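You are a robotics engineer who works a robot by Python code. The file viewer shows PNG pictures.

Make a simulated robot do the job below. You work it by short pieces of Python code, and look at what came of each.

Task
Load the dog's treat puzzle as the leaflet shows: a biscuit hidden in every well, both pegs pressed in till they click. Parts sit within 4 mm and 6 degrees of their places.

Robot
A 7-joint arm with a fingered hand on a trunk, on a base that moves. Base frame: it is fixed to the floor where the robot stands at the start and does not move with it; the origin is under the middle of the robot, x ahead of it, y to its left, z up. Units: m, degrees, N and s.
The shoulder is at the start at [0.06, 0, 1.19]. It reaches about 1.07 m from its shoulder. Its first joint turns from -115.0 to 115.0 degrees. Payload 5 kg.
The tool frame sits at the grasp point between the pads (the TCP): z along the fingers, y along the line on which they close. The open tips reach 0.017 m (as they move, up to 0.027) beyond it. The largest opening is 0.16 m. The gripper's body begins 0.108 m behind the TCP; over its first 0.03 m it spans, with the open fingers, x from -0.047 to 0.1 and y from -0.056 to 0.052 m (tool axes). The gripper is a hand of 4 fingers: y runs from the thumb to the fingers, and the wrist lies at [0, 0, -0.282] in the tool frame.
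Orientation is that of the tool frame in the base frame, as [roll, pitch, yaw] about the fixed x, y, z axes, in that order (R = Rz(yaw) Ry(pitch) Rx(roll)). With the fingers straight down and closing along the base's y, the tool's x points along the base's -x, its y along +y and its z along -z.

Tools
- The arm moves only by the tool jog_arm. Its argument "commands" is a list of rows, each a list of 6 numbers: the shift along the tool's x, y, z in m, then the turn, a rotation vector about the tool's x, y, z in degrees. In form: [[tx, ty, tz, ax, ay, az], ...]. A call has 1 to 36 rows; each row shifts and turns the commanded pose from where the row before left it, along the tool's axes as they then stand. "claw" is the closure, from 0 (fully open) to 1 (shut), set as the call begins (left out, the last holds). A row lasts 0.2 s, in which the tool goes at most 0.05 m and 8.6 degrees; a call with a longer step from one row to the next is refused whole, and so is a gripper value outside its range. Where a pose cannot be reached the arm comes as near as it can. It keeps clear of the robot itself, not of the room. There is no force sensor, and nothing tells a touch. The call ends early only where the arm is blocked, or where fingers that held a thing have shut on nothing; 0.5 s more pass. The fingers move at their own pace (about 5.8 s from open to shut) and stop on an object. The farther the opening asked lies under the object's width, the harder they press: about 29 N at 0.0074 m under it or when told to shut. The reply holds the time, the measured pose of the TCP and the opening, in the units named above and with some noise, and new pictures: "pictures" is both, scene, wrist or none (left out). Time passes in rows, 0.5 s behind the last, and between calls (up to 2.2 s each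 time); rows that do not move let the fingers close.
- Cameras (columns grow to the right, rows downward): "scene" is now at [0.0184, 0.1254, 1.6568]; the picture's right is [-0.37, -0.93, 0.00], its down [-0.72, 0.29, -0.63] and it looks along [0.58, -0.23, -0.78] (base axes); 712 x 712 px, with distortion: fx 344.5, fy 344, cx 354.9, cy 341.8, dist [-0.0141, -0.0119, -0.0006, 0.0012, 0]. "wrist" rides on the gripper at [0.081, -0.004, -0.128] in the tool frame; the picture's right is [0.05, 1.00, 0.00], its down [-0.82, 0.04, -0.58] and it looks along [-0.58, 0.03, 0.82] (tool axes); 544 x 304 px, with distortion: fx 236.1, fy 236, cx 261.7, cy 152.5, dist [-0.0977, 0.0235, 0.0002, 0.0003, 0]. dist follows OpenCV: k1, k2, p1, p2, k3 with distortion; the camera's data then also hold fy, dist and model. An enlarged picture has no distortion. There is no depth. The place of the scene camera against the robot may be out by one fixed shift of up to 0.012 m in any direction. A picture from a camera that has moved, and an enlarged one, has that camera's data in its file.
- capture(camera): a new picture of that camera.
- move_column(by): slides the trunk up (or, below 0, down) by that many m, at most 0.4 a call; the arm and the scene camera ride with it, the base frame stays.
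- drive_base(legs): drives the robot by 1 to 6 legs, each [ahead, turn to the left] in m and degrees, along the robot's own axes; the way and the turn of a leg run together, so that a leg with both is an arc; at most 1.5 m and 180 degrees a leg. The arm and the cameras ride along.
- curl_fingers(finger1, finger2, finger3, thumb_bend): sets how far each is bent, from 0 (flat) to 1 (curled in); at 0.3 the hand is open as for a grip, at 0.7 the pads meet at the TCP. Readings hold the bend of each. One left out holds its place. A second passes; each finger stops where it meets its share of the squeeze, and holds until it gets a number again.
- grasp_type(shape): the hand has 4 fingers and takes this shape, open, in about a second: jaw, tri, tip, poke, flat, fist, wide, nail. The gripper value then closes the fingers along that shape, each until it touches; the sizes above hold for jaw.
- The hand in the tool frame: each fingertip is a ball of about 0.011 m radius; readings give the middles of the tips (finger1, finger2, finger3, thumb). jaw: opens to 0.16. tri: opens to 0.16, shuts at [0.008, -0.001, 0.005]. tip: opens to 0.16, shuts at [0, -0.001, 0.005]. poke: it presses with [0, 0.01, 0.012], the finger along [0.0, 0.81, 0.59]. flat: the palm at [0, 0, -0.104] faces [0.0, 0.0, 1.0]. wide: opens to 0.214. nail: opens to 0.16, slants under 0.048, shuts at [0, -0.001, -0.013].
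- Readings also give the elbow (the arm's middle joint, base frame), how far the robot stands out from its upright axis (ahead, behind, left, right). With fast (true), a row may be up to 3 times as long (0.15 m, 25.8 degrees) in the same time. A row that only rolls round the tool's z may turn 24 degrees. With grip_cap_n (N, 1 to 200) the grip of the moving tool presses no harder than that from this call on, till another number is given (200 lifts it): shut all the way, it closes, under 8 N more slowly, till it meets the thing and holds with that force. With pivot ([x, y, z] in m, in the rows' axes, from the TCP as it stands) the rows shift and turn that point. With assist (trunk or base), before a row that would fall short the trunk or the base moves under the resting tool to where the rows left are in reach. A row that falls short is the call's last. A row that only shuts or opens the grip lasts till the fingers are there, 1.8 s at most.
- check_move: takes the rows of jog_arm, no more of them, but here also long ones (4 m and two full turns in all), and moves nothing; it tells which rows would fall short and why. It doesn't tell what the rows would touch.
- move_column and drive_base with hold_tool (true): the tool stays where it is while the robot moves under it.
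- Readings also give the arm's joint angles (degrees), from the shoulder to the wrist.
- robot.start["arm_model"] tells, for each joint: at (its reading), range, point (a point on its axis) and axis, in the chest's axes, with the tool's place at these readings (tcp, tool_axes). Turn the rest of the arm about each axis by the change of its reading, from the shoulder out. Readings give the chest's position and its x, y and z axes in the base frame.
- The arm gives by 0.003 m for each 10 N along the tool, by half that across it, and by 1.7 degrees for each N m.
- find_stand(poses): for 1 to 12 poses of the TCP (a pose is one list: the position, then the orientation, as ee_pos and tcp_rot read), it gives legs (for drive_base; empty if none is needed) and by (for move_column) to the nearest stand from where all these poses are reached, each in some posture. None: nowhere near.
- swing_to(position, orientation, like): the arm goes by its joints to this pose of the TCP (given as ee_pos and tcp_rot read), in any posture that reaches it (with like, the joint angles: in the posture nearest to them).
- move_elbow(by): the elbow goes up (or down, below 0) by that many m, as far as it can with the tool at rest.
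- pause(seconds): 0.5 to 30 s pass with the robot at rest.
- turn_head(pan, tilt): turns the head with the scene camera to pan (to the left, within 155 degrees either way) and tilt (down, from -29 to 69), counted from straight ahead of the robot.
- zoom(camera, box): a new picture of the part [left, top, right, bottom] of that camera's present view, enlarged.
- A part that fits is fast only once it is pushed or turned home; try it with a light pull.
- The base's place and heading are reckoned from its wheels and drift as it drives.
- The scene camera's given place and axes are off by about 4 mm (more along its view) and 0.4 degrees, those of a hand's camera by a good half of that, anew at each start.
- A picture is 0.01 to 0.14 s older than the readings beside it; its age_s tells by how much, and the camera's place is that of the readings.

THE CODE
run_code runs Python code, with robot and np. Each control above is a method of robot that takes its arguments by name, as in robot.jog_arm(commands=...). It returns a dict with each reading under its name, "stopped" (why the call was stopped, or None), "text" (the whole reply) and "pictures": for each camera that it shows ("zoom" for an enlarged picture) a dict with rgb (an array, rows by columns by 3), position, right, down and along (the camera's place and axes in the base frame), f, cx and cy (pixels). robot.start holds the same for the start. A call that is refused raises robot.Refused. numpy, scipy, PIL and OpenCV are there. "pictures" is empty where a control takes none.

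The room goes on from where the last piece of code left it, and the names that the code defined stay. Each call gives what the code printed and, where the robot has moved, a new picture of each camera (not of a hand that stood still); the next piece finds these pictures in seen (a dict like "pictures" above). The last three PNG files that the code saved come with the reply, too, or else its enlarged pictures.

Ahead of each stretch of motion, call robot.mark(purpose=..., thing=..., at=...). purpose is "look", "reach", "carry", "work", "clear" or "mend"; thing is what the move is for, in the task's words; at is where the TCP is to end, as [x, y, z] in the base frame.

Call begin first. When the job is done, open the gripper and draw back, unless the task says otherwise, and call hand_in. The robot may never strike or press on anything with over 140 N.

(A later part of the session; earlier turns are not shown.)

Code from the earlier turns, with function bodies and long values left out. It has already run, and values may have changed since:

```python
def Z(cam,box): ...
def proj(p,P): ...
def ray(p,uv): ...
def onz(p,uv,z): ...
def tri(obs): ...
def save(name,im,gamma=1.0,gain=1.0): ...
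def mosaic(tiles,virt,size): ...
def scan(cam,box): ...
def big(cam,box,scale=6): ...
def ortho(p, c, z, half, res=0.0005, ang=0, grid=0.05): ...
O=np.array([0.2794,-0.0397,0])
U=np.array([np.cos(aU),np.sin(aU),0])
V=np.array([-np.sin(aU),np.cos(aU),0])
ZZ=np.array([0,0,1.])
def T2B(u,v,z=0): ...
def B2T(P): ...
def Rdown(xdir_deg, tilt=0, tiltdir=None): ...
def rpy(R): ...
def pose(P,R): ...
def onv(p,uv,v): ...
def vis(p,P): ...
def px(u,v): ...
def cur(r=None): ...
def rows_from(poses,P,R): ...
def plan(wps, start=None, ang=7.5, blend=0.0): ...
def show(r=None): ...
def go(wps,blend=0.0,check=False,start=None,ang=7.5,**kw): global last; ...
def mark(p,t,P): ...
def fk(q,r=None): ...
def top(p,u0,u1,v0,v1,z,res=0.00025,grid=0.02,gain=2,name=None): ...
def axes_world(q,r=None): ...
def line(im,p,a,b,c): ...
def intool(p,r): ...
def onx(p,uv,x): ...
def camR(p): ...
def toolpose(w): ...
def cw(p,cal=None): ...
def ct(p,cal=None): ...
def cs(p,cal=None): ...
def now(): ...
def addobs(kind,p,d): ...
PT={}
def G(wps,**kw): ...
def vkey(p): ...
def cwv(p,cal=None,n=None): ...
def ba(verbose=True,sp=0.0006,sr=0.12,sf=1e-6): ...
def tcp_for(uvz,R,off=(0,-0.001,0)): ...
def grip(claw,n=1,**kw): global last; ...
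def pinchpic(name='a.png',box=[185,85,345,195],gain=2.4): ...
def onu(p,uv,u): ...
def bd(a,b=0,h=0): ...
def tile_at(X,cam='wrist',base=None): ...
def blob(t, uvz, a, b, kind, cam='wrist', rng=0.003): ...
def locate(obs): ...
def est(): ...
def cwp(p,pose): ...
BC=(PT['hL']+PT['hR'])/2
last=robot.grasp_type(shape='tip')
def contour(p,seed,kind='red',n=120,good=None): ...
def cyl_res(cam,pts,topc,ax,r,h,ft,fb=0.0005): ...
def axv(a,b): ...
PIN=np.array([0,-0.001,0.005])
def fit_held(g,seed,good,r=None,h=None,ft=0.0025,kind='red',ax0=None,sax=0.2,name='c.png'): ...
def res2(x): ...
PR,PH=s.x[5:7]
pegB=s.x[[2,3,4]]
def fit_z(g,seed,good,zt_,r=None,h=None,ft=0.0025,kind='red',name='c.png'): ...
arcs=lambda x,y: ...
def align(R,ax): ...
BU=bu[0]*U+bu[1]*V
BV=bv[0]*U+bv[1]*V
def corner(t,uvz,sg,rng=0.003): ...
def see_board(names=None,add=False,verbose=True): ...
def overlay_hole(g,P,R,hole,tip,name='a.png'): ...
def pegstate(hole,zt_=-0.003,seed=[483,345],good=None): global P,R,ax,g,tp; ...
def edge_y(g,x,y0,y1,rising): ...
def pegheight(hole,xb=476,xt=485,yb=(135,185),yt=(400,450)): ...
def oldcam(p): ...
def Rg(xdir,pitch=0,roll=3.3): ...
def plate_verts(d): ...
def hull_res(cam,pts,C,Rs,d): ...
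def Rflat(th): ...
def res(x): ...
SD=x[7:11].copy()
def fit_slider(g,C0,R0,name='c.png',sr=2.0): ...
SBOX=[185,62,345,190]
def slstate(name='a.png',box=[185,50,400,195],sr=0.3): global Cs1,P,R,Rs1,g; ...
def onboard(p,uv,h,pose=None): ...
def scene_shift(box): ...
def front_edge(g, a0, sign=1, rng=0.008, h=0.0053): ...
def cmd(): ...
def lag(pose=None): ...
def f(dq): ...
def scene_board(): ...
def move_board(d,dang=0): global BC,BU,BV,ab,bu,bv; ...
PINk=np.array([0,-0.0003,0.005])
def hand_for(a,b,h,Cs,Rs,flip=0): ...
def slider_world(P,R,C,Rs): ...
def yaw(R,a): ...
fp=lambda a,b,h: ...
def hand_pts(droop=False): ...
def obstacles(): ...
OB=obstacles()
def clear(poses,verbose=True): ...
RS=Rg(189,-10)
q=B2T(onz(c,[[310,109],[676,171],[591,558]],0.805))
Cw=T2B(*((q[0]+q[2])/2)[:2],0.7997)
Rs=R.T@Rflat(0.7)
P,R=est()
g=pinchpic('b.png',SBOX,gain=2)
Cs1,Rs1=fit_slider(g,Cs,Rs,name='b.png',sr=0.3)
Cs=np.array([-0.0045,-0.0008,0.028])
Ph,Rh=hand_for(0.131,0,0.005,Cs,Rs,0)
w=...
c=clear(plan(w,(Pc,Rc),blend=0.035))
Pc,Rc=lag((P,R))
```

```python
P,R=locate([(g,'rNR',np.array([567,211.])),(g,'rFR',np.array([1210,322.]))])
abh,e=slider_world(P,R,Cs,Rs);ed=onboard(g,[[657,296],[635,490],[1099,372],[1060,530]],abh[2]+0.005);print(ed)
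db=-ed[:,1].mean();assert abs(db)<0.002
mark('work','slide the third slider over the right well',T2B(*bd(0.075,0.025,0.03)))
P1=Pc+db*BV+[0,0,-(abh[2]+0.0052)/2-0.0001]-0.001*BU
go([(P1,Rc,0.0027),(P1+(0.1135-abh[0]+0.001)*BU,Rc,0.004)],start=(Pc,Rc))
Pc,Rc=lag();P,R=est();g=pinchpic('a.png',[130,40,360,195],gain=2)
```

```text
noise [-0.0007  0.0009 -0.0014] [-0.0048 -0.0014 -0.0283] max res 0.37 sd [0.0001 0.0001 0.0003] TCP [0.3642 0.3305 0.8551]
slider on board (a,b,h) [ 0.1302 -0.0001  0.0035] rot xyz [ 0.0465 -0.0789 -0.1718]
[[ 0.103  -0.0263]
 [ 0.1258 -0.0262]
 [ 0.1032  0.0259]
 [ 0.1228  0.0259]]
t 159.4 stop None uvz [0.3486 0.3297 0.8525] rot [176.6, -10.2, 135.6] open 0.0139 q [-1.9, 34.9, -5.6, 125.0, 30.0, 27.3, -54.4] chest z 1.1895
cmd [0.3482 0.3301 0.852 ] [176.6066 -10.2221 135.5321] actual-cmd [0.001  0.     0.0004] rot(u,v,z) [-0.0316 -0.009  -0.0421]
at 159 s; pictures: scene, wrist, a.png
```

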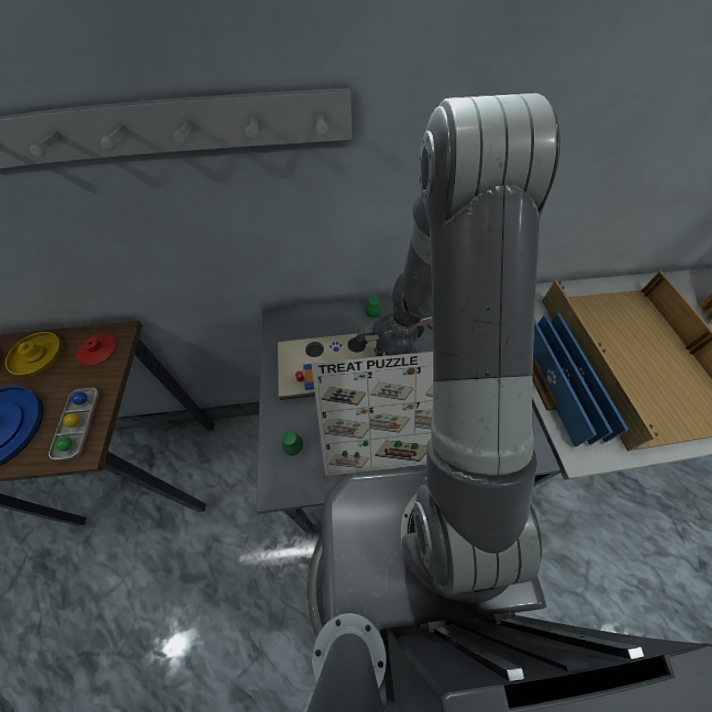

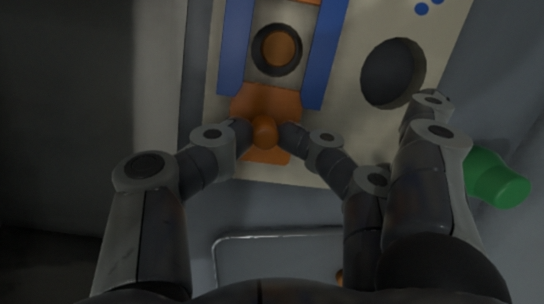

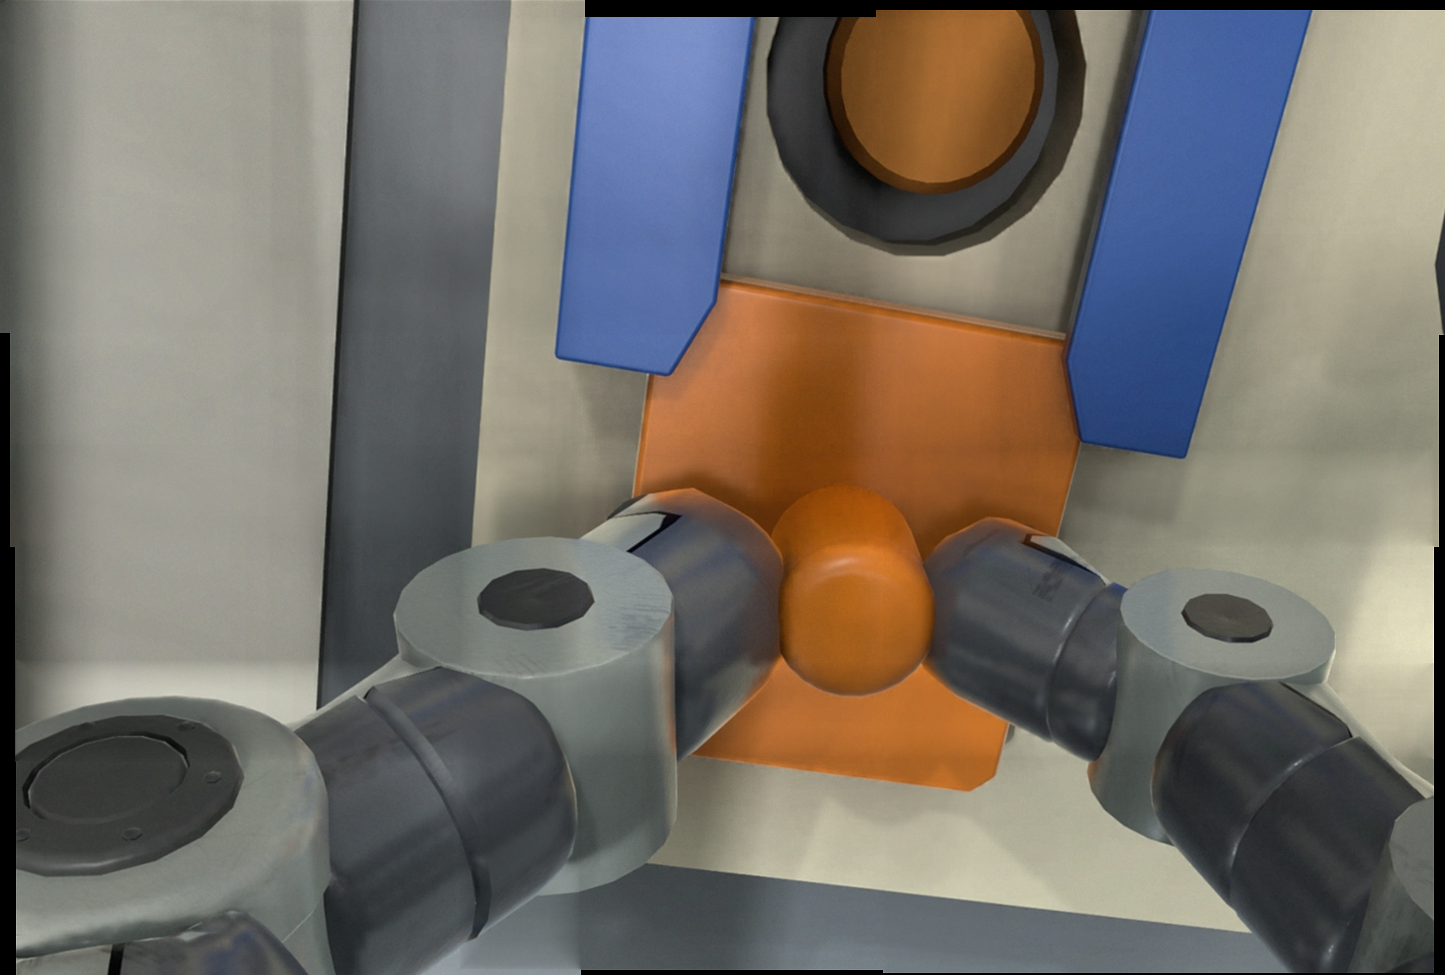

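```python
grip(0.80,grip_cap_n=15)
TH=np.array(last['fingertips'][3]);Rp=Rg(187.5,-8,7)
fp=lambda a,b,h:tcp_for(bd(a,b,h),Rp,TH)
print('finger',B2T(fp(0.1,0.0,0.028)+Rp@last['fingertips'][1])-BC)
go([(fp(0.139,-0.022,0.028),Rp,0.007),(fp(0.141,-0.001,0.028),None,0.007),(fp(0.084,0.0,0.028),None,0.007)],start=(Pc,Rc),ang=4,blend=0.005)
Pc,Rc=lag();P,R=est();g=pinchpic('a.png',[110,0,340,175],gain=2)
```

```text
t 160.9 stop None uvz [0.3484 0.3296 0.8526] rot [176.5, -10.3, 135.4] open 0.031 q [-1.9, 34.9, -5.5, 125.0, 30.1, 27.3, -54.4] chest z 1.1895
[-0.0003, 0.0259, 0.0056] [-0.0003, -0.0274, 0.0038] [0.08, 0.62, 0.01, 0.62]
finger [0.0937 0.0523 0.0327]
t 164.7 stop None uvz [0.3145 0.3593 0.8583] rot [173.3, -7.8, 135.0] open 0.0312 q [-8.9, 34.7, -6.8, 123.7, 33.3, 23.1, -48.8] chest z 1.1899
cmd [0.3143 0.3578 0.8583] [172.9655  -7.9926 135.267 ] actual-cmd [0.0001 0.0015 0.    ] rot(u,v,z) [-0.2348 -0.2319 -0.1434]
at 165 s; pictures: scene, wrist, a.png
```

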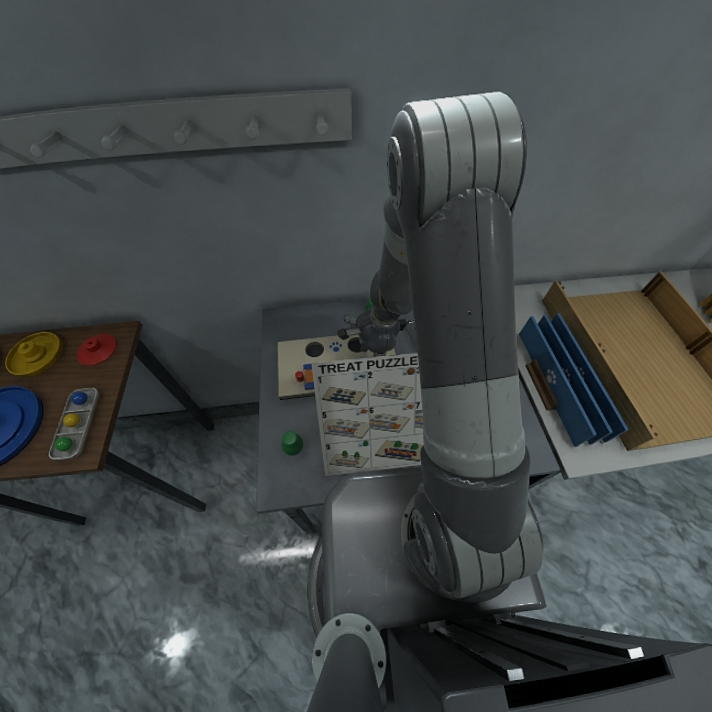

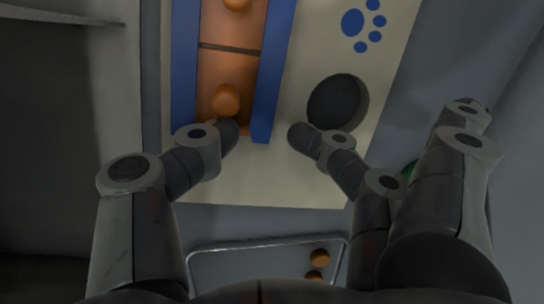

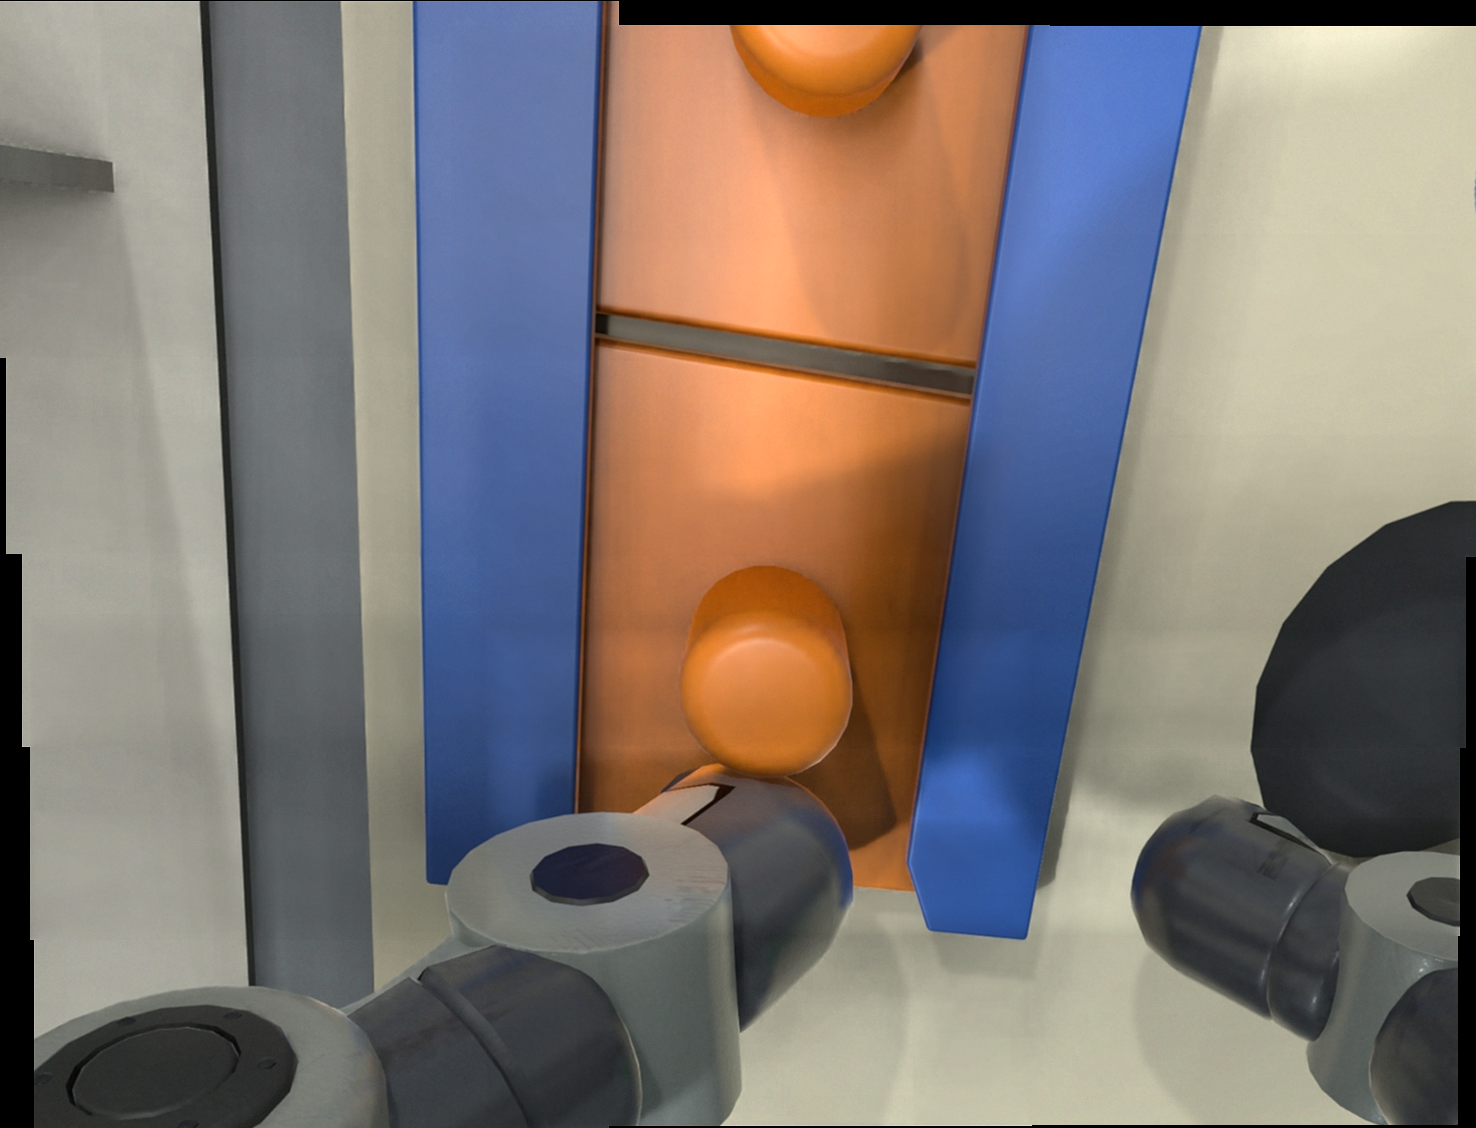

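```python
ob=see_board(verbose=False)+[(g,'rNR',np.array([426,884.])),(g,'rFR',np.array([1028,940.]))];print([o[1] for o in ob]);P,R=locate(ob)
print('sl3',onboard(g,[[598,337],[970,396]],0.005)[:,0]+SD[0]/2,onboard(g,[[860,885],[910,890]],0.0053)[:,0]-SD[0]/2,onboard(g,[[765,698]],0.027),'sl2',onboard(g,[[598,313],[974,368]],0.005)[:,0]-SD[0]/2)
OB.pop('pegB',None)
for xd,pt in((189,-10),(180,-15),(180,-20),(189,-18),(200,-18),(215,-15),(240,-15),(165,-15),(150,-15)):
    Rx=Rg(xd,pt);print(xd,pt,end=' ');clear([(tcp_for([pegB[0],pegB[1],0.837+dz],Rx,PIN),Rx) for dz in(0,0.02,0.04)])
```

```text
['paw', 'p2', 'p3', 'p4', 'bdFR', 'rNR', 'rFR']
noise [-0.0003  0.0002 -0.0001] [ 0.1491 -0.0857 -0.1877] max res 3.4 sd [0.0001 0.0001 0.0001] TCP [0.314  0.3592 0.8582]
sl3 [0.0623 0.0621] [0.0623 0.0623] [[0.0629 0.0006]] sl2 [ 0.0004 -0.0004]
189 -10 {'leaflet': (-0.014, 0, [0.08, -0.0, -0.13])}
180 -15 {'leaflet': (-0.006, 1, [0.08, -0.0, -0.13])}
180 -20 {'leaflet': (0.007, 1, [0.08, -0.0, -0.13]), 'blue': (0.036, 0, [-0.04, -0.04, -0.12])}
189 -18 {'leaflet': (0.005, 1, [0.08, -0.0, -0.13]), 'blue': (0.035, 0, [-0.04, -0.04, -0.12])}
200 -18 {'leaflet': (0.008, 0, [0.08, -0.0, -0.13]), 'blue': (0.03, 0, [-0.04, -0.04, -0.12])}
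215 -15 {'leaflet': (0.011, 0, [0.08, -0.0, -0.13]), 'blue': (0.034, 0, [-0.04, -0.04, -0.12])}
240 -15 {'leaflet': (0.022, 2, [0.04, 0.04, -0.12]), 'props': (0.016, 0, [0.03, 0.12, -0.02]), 'blue': (0.039, 0, [-0.04, -0.04, -0.12])}
165 -15 {'leaflet': (-0.007, 2, [0.08, -0.0, -0.13])}
150 -15 {'leaflet': (-0.001, 2, [0.08, -0.0, -0.13]), 'blue': (0.016, 2, [-0.03, 0.12, -0.02])}
at 165 s; pictures: 1502_zoom.png, 1503_zoom.png, 1504_zoom.png
```

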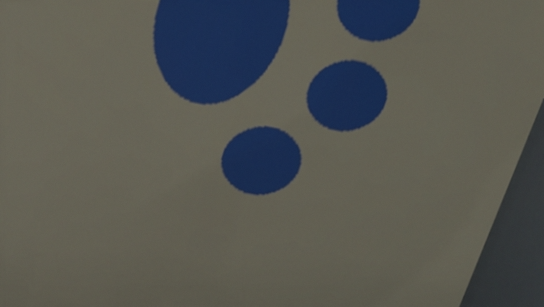

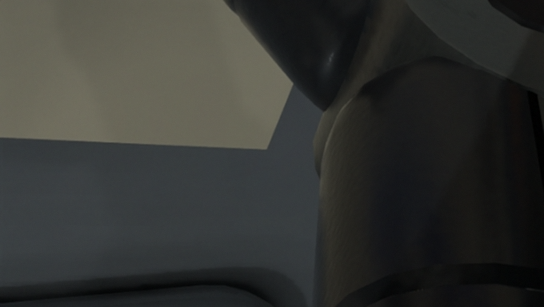

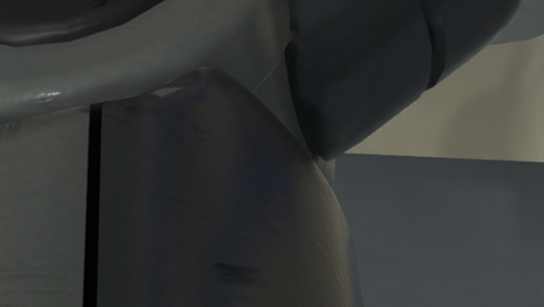

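```python
for xd in(225,232,240):
  for pt in(-13,-17):
    Rx=Rg(xd,pt);print(xd,pt,end=' ');clear([(tcp_for([pegB[0],pegB[1],0.839+dz],Rx,PIN),Rx) for dz in(0,0.02,0.03)])
RP=Rg(234,-15)
tg=tcp_for([pegB[0],pegB[1],pegB[2]-0.0045],RP,PIN)
w=[(Pc+[0,0,0.012]+0.01*U-0.002*V,Rc,0.009),(T2B(0.42,0.35,0.885),Rg(200,-11),0.026),(T2B(0.685,0.335,0.885),RP,0.03),(T2B(0.68,0.215,0.88),None,0.022),(tg+[0,0,0.024],None,0.01)]
clear(plan(w,(Pc,Rc),blend=0.035));go(w,start=(Pc,Rc),blend=0.035,check=True)
```

```text
225 -13 {'leaflet': (0.017, 0, [0.08, -0.0, -0.13]), 'blue': (0.039, 0, [-0.04, -0.04, -0.12])}
225 -17 {'leaflet': (0.022, 0, [0.08, -0.0, -0.13]), 'blue': (0.032, 0, [-0.04, -0.04, -0.12])}
232 -13 {'leaflet': (0.023, 2, [0.04, 0.04, -0.15]), 'props': (0.029, 0, [0.03, 0.12, -0.02])}
232 -17 {'leaflet': (0.027, 0, [0.08, -0.0, -0.13]), 'props': (0.032, 0, [0.03, 0.12, -0.02]), 'blue': (0.034, 0, [-0.04, -0.04, -0.12])}
240 -13 {'leaflet': (0.02, 2, [0.04, 0.04, -0.15]), 'props': (0.015, 0, [0.03, 0.12, -0.02])}
240 -17 {'leaflet': (0.028, 2, [0.04, 0.04, -0.15]), 'props': (0.017, 0, [0.03, 0.12, -0.02]), 'blue': (0.038, 0, [-0.04, -0.04, -0.12])}
{'leaflet': (0.028, 24, [0.04, 0.04, -0.15]), 'props': (0.03, 24, [0.03, 0.12, -0.02]), 'blue': (0.018, 16, [0.0, -0.06, -0.05])}
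25 every row is in reach
fingertips at the last pose, as now bent (base frame): [[0.809, -0.319, 0.892], [0.836, -0.41, 0.864], [0.868, -0.314, 0.879], [0.837, -0.464, 0.863]]
at 165 s; pictures: scene, wrist
```

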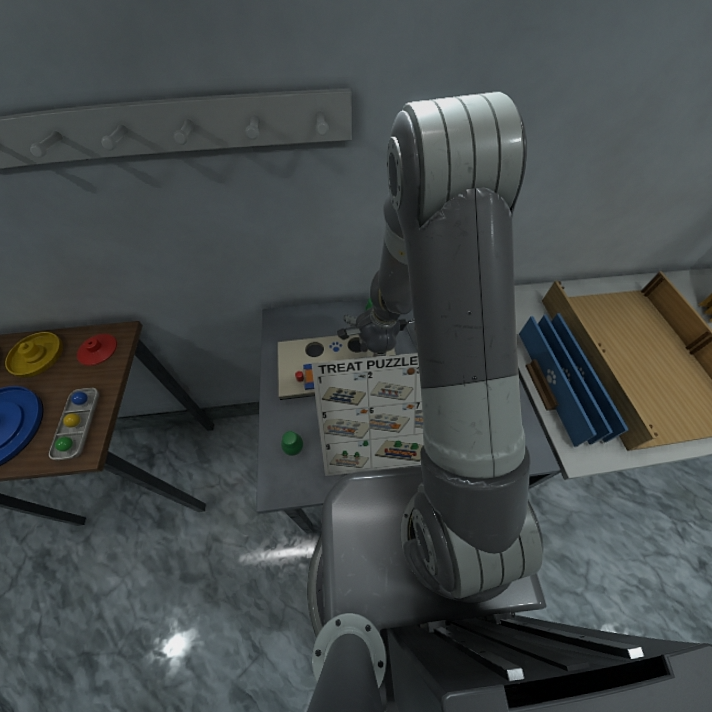

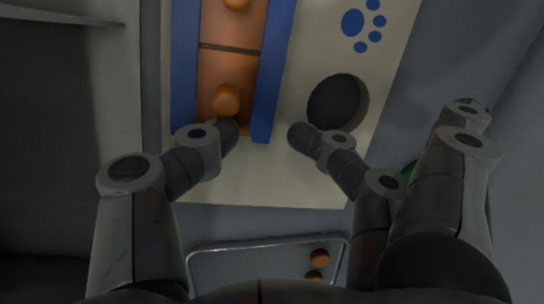

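```python
w[2]=(T2B(0.678,0.335,0.888),RP,0.03);w[3]=(T2B(0.675,0.215,0.884),None,0.022)
c=clear(plan(w,(Pc,Rc),blend=0.035));assert min(v[0] for v in c.values())>0.018
mark('reach','second peg',tg)
go(w,start=(Pc,Rc),blend=0.035)
Pc,Rc=lag();P,R=est();P=(P+Pc)/2
g=pinchpic('a.png',gain=2)
e=R.T@(T2B(*pegB)-P);print('expected',e)
tp,ax=fit_z(g,proj(ct(g),e)[0],None,e[2]);print(B2T(P+R@tp),B2T(O+R@ax),last['fingertips'])
```

```text
{'leaflet': (0.028, 24, [0.04, 0.04, -0.15]), 'props': (0.03, 24, [0.03, 0.12, -0.02]), 'blue': (0.025, 17, [0.0, -0.06, -0.05])}
t 170.2 stop None uvz [0.6559 0.1986 0.8688] rot [176.7, -15.1, -178.0] open 0.0312 q [35.0, 39.5, -8.7, 111.8, -5.0, 52.1, -120.1] chest z 1.1901
cmd [0.6559 0.1978 0.8687] [ 176.7796  -15.0103 -178.2249] actual-cmd [-0.0001  0.0001 -0.0002] rot(u,v,z) [-0.0764  0.0408  0.2363]
expected [-0.0047 -0.0021  0.0247]
top in tool [-0.0047 -0.0032] axis [ 0.258   0.062  -0.9641] med res 0.74
[0.6562 0.1952 0.8434] [-0.005   0.0067  1.    ] [[0.0304, 0.1197, -0.0097], [-0.0003, 0.0259, 0.0056], [-0.0299, 0.1221, -0.0116], [-0.0003, -0.0274, 0.0038]]
at 170 s; pictures: scene, wrist, a.png, c.png
```

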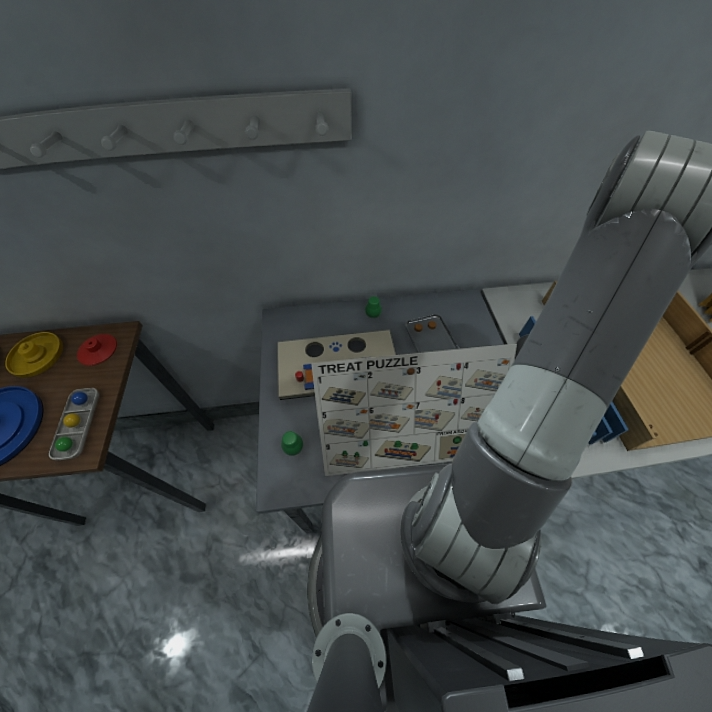

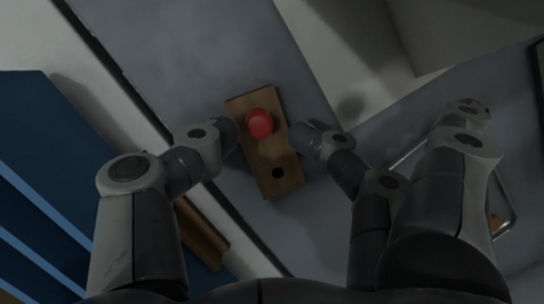

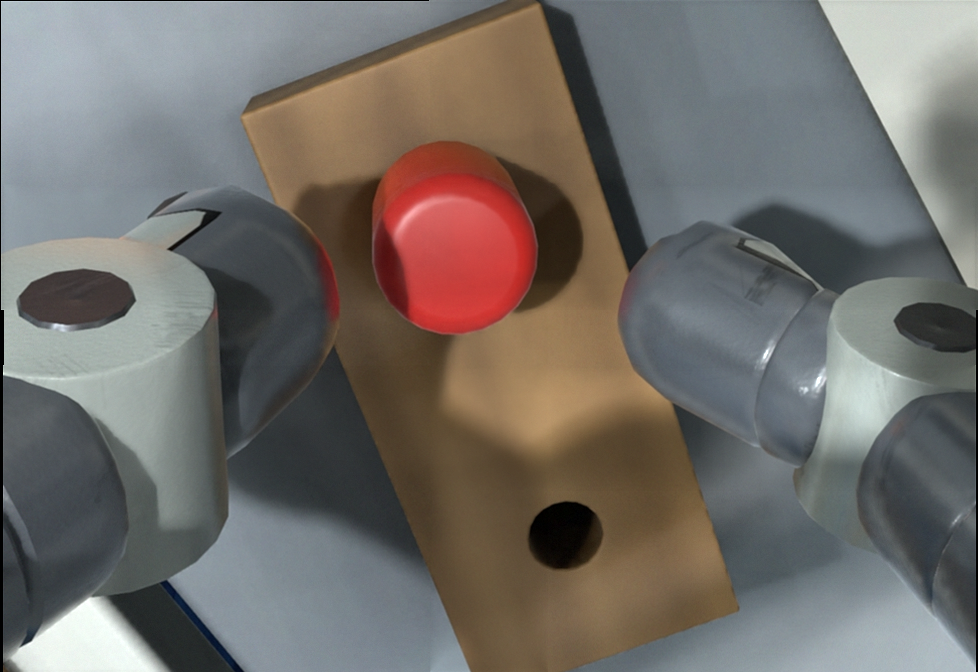

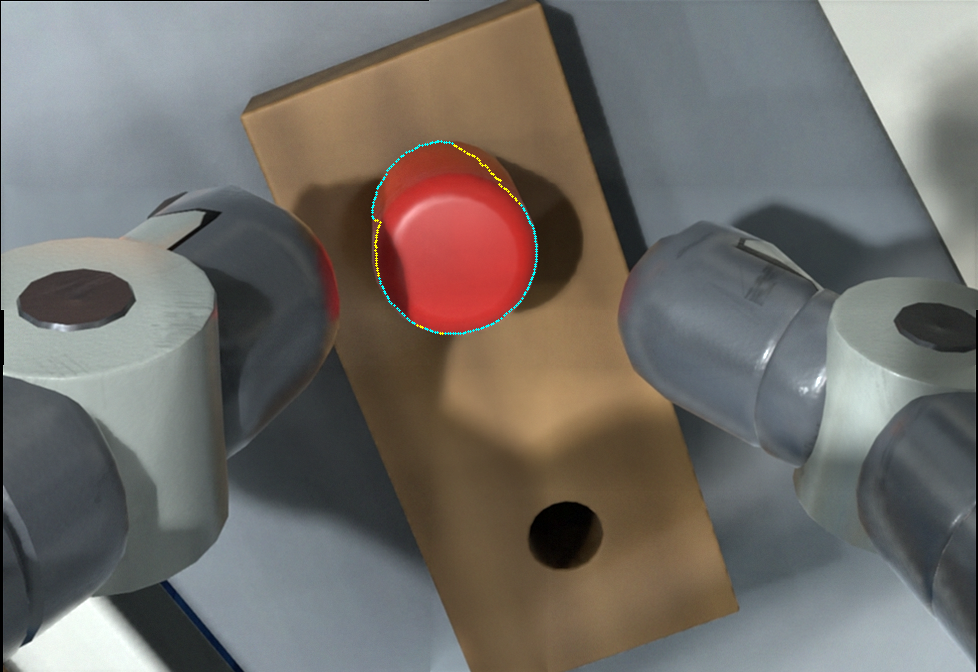

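```python
Tw=P+R@tp
go([(Tw+[0,0,-0.005]-RP@np.array([0,-0.0005,0.005])+(Pc-P),RP,0.006)],start=(Pc,Rc))
Pc,Rc=lag();P,R=est();P=(P+Pc)/2
g=pinchpic('a.png',gain=2);e=R.T@(Tw-P);print('expected',e)
tp,ax=fit_z(g,proj(ct(g),e)[0],None,e[2]);axw=R.T@ZZ;print(axw,'at pinch',tp+axw*(0.005-tp[2])/axw[2])
```

```text
t 171.7 stop None uvz [0.6574 0.1957 0.8415] rot [176.7, -15.1, -178.0] open 0.0312 q [35.8, 42.8, -8.0, 111.3, -3.7, 49.0, -119.7] chest z 1.1901
cmd [0.6566 0.1965 0.8434] [ 176.7061  -15.0078 -178.2266] actual-cmd [ 0.0006 -0.0002 -0.0016] rot(u,v,z) [-0.1094  0.0143  0.2275]
expected [ 0.0015 -0.0001 -0.0004]
top in tool [ 0.001  -0.0001] axis [ 0.2538  0.062  -0.9653] med res 0.65
[ 0.2606  0.0546 -0.9639] at pinch [-0.0005 -0.0004  0.005 ]
at 172 s; pictures: scene, wrist, a.png, c.png
```

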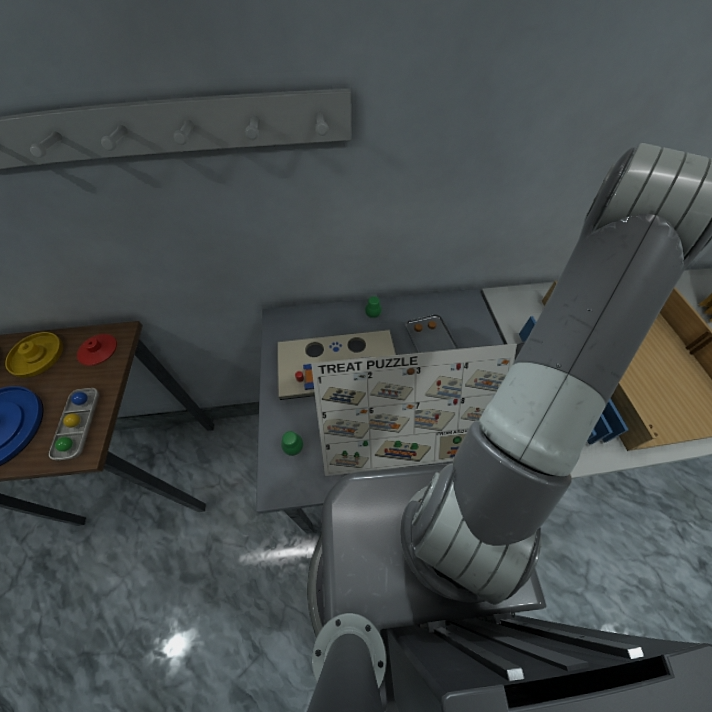

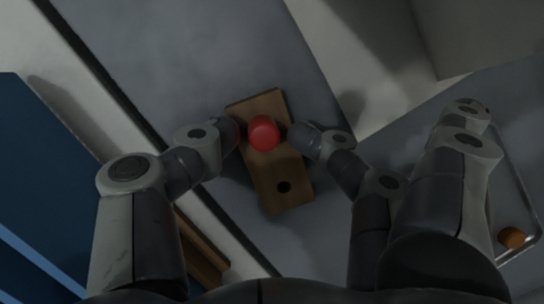

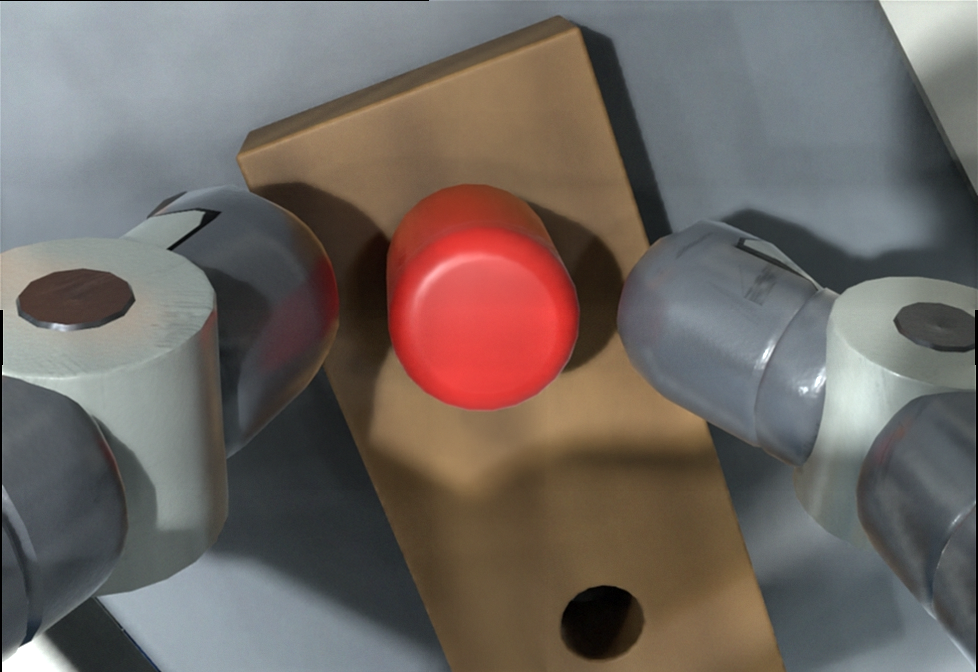

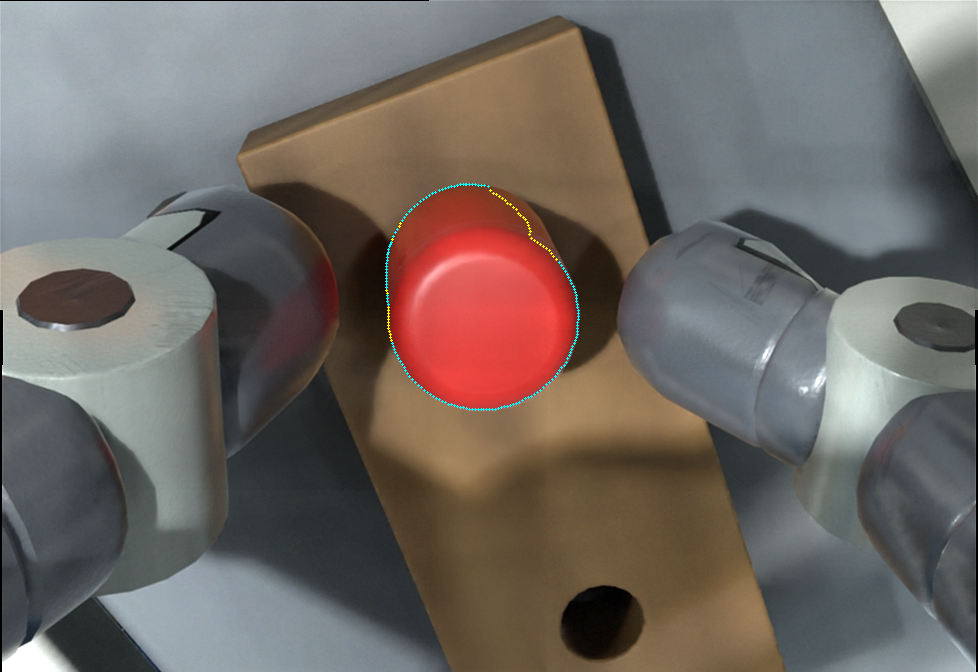

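```python
import inspect
g=pinchpic('pp.png')
print(B2T(P),B2T(Pc),tp,axw,PR,PH)
```

```text
[0.6569 0.1964 0.8426] [0.6566 0.1965 0.8434] [ 0.001  -0.0001 -0.0004] [ 0.2606  0.0546 -0.9639] 0.010259499314623338 0.026342939101797965
at 172 s; pictures: pp.png
```

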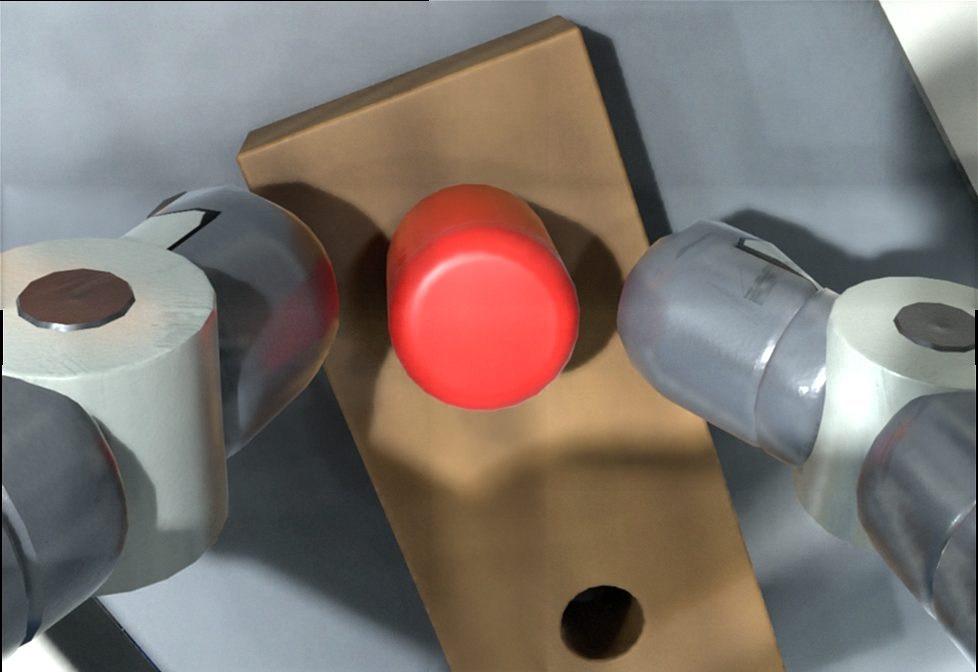

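```python
grip(1.0,grip_cap_n=20)
Pc,Rc=lag()
g=pinchpic('pp.png')
```

```text
t 173.2 stop None uvz [0.6573 0.1959 0.8416] rot [176.7, -15.1, -178.0] open 0.0176 q [35.8, 42.7, -8.0, 111.3, -3.7, 48.9, -119.7] chest z 1.1901
[0.0004, 0.0174, 0.0062] [-0.0004, -0.0206, 0.0029] [0.14, 0.67, 0.14, 0.66]
cmd [0.6563 0.1968 0.8433] [ 176.7554  -14.9989 -178.1915] actual-cmd [ 0.0008 -0.0004 -0.0014] rot(u,v,z) [-0.0758  0.0394  0.1821]
at 173 s; pictures: scene, wrist, pp.png
```

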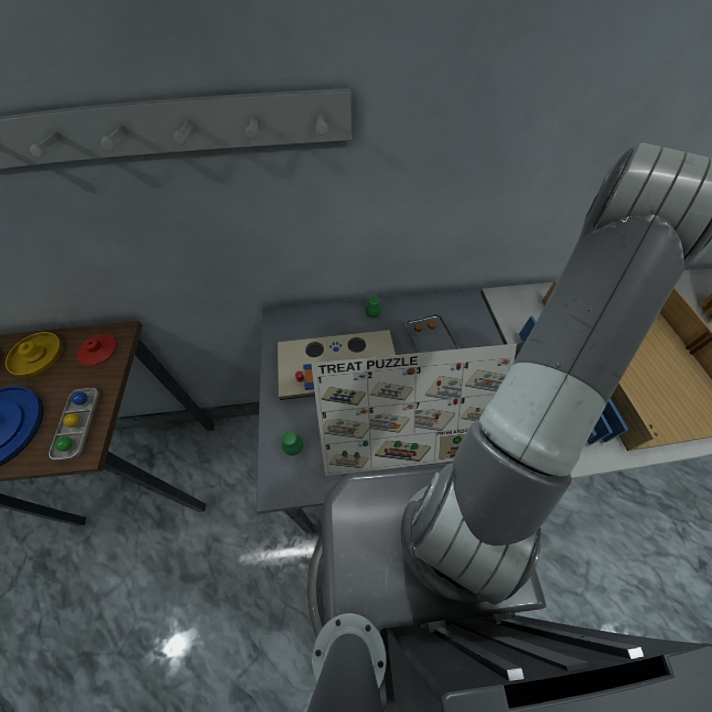

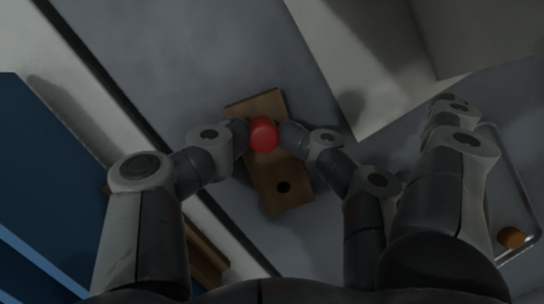

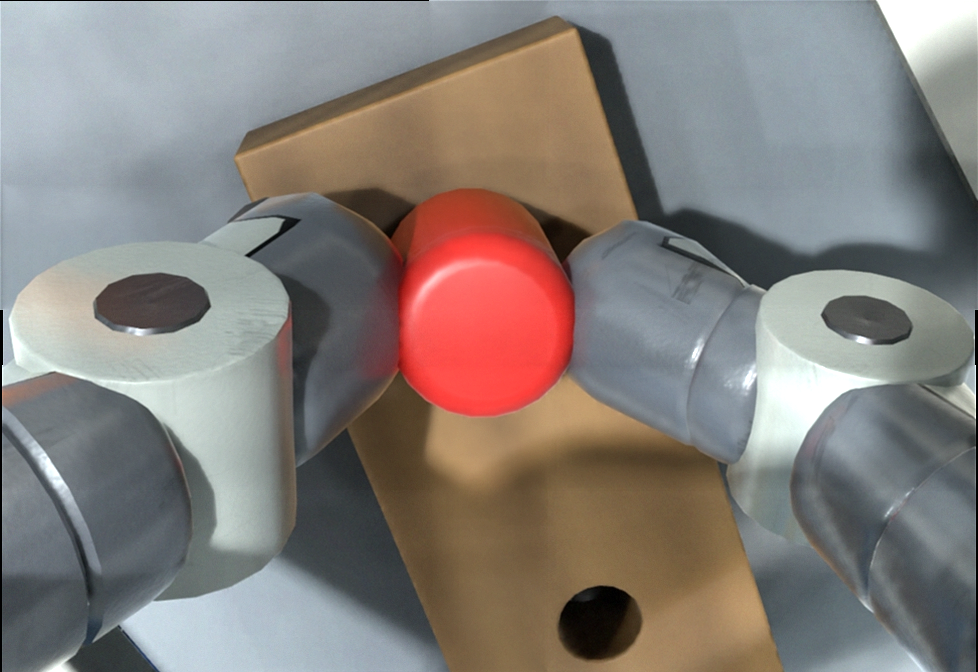

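```python
ax=axw/np.linalg.norm(axw);tp=np.array([0.0013,-0.0006,-0.0006])
RH=align(Rg(195,-15),ax);tip=tp-ax*(PH+0.012)
H=T2B(*PT['hR']);print(PT['hR'])
PHov=H+0.008*ZZ-RH@tip
print(B2T(PHov))
w=[(Pc+0.024*ZZ,None,0.006),(T2B(0.675,0.215,0.884),None,0.015),(T2B(0.678,0.335,0.888),None,0.03),(T2B(0.55,0.345,0.89),Rg(220,-15),0.035),(T2B(0.40,0.338,0.885),RH,0.035),(PHov+0.008*ZZ+0.012*U,None,0.02),(PHov,None,0.007)]
pl=plan(w,(Pc,Rc),blend=0.02);print(len(pl));o=clear(pl);print(o)
go(w,start=(Pc,Rc),blend=0.02,check=True)
```

```text
[0.3395 0.3315 0.8232]
[0.3404 0.3324 0.8687]
27
{'leaflet': (0.029, 0, [0.08, -0.0, -0.13]), 'props': (0.028, 0, [0.03, 0.12, -0.02]), 'blue': (0.024, 10, [0.0, -0.06, -0.05])}
{'leaflet': (0.029, 0, [0.08, -0.0, -0.13]), 'props': (0.028, 0, [0.03, 0.12, -0.02]), 'blue': (0.024, 10, [0.0, -0.06, -0.05]), 'wall': (0.139, 18, [-0.03, 0.12, -0.02])}
27 every row is in reach
fingertips at the last pose, as now bent (base frame): [[0.795, -0.003, 0.885], [0.761, -0.09, 0.864], [0.841, -0.038, 0.87], [0.738, -0.121, 0.865]]
at 173 s; pictures: scene, wrist
```

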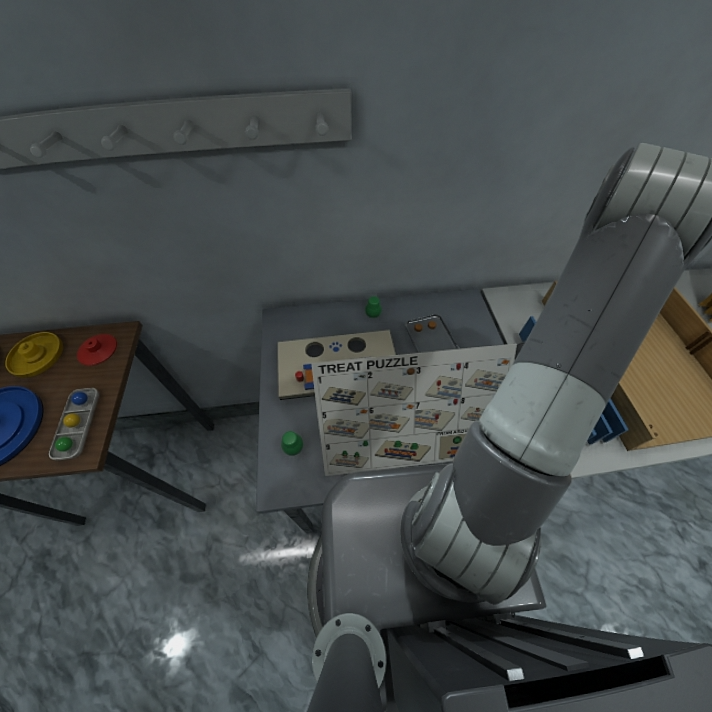

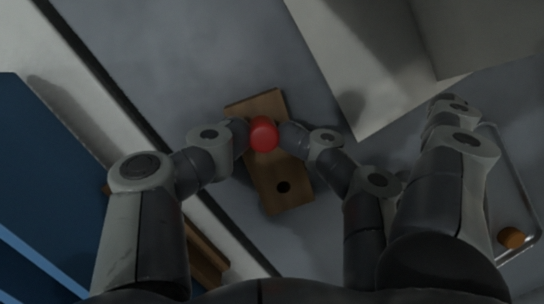

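```python
mark('carry','second peg',PHov)
go([(Pc+0.026*ZZ,None,0.0065)],start=(Pc,Rc))
Pc,Rc=lag()
g=pinchpic('pp.png')
```

```text
t 174.4 stop None uvz [0.6559 0.1956 0.869 ] rot [176.7, -15.0, -178.0] open 0.0176 q [34.5, 39.4, -9.5, 112.1, -4.3, 52.0, -120.8] chest z 1.1901
cmd [0.6563 0.1971 0.8694] [ 176.7237  -15.0737 -178.2203] actual-cmd [-0.0005 -0.0012 -0.0007] rot(u,v,z) [ 0.0838 -0.048   0.2124]
at 174 s; pictures: scene, wrist, pp.png
```

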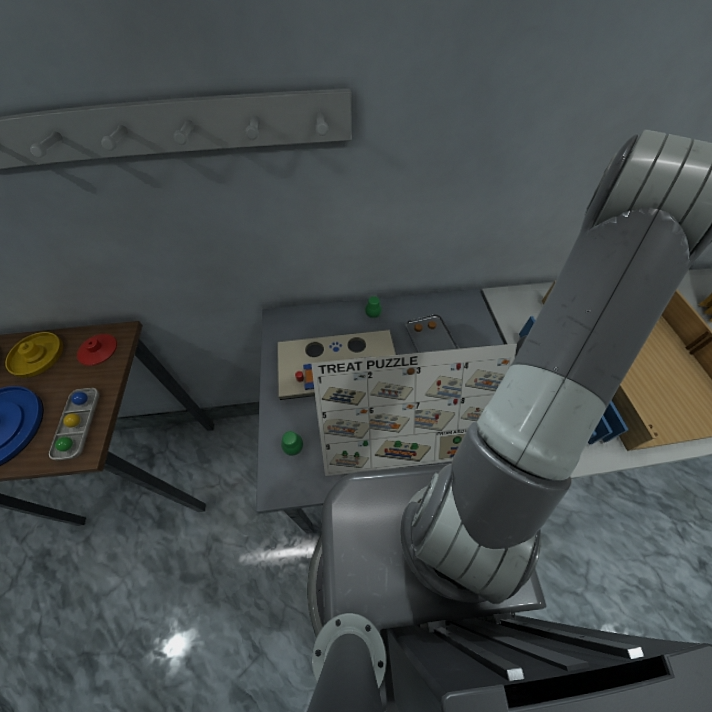

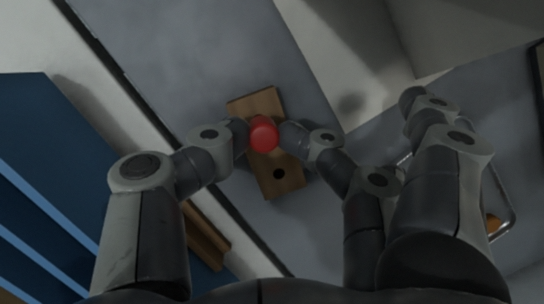

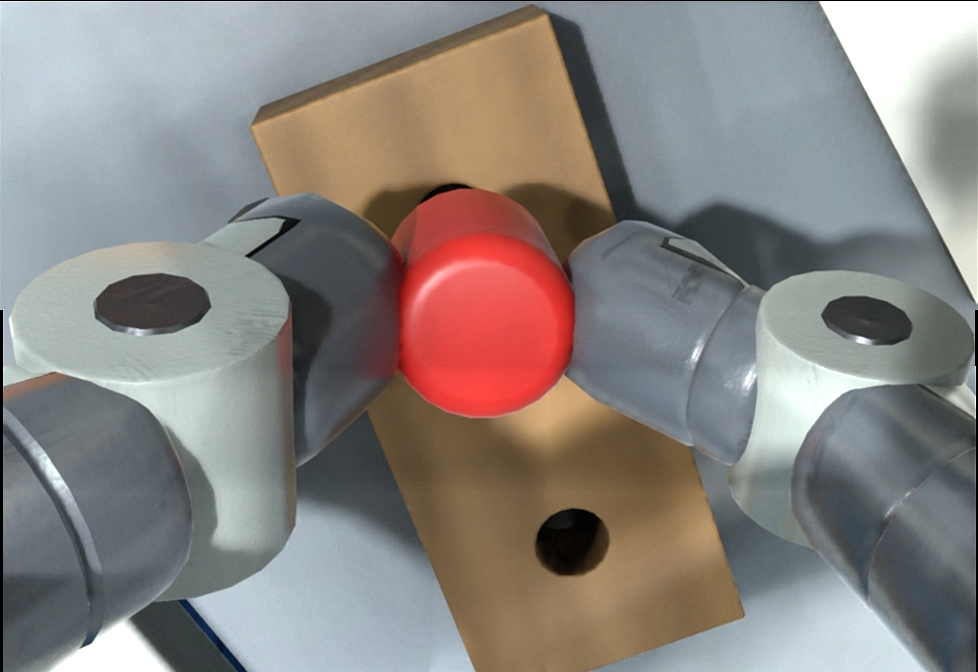

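```python
good=lambda x,y: not((x<420 and 225<y<385) or (x>555 and 255<y<385))
tp2,ax2=fit_z(g,(483,328),good,-0.0008)
print(ax,tp)
print(tp2-ax2*(PH+0.012),tp-ax*(PH+0.012))
```

```text
top in tool [0.0003 0.0002] axis [ 0.2486  0.1299 -0.9599] med res 0.89
[ 0.2606  0.0546 -0.9639] [ 0.0013 -0.0006 -0.0006]
[-0.0093 -0.0048  0.036 ] [-0.0087 -0.0027  0.0364]
at 174 s; pictures: c.png
```

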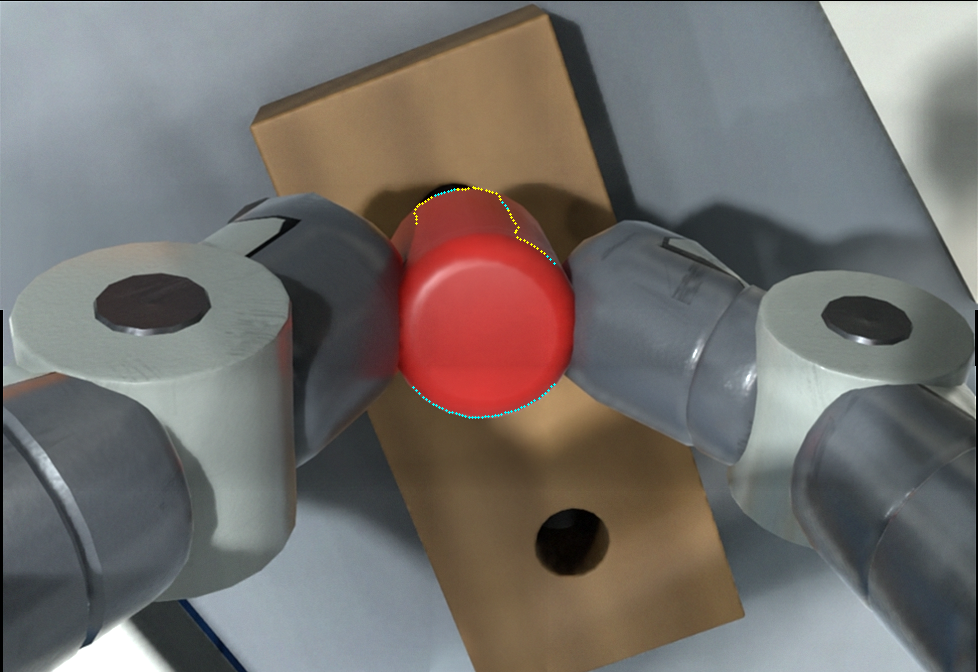

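```python
tp=np.array([0.0003,-0.0003,-0.0007]);tip=tp-ax*(PH+0.012)
PHov=H+0.008*ZZ-RH@tip
w=[(T2B(0.675,0.215,0.884),None,0.015),(T2B(0.678,0.335,0.888),None,0.03),(T2B(0.55,0.345,0.89),Rg(220,-15),0.035),(T2B(0.40,0.338,0.885),RH,0.035),(PHov+0.008*ZZ+0.012*U,None,0.02),(PHov,None,0.007)]
pl=plan(w,(Pc,Rc),blend=0.02);o=clear(pl)
go(w,start=(Pc,Rc),blend=0.02)
Pc,Rc=lag()
g=pinchpic('pp.png')
obs=see_board()
```

```text
{'leaflet': (0.039, 0, [0.04, 0.04, -0.15]), 'blue': (0.024, 5, [0.0, -0.06, -0.05])}
t 179.1 stop None uvz [0.3393 0.3317 0.8664] rot [176.8, -15.0, 143.0] open 0.0176 q [0.7, 34.8, -4.4, 122.2, 26.8, 35.9, -63.8] chest z 1.1897
cmd [0.3397 0.3315 0.8687] [176.7102 -15.0689 142.8518] actual-cmd [-0.0003  0.0004 -0.0023] rot(u,v,z) [ 0.0189 -0.0512  0.175 ]
paw d [-0.0002 -0.0005]
p1 d [-0.0002 -0.0006]
p2 d [-0.0003 -0.0005]
p3 d [-0.0002 -0.0005]
p4 d [-0.0002 -0.0006]
at 179 s; pictures: scene, wrist, pp.png
```

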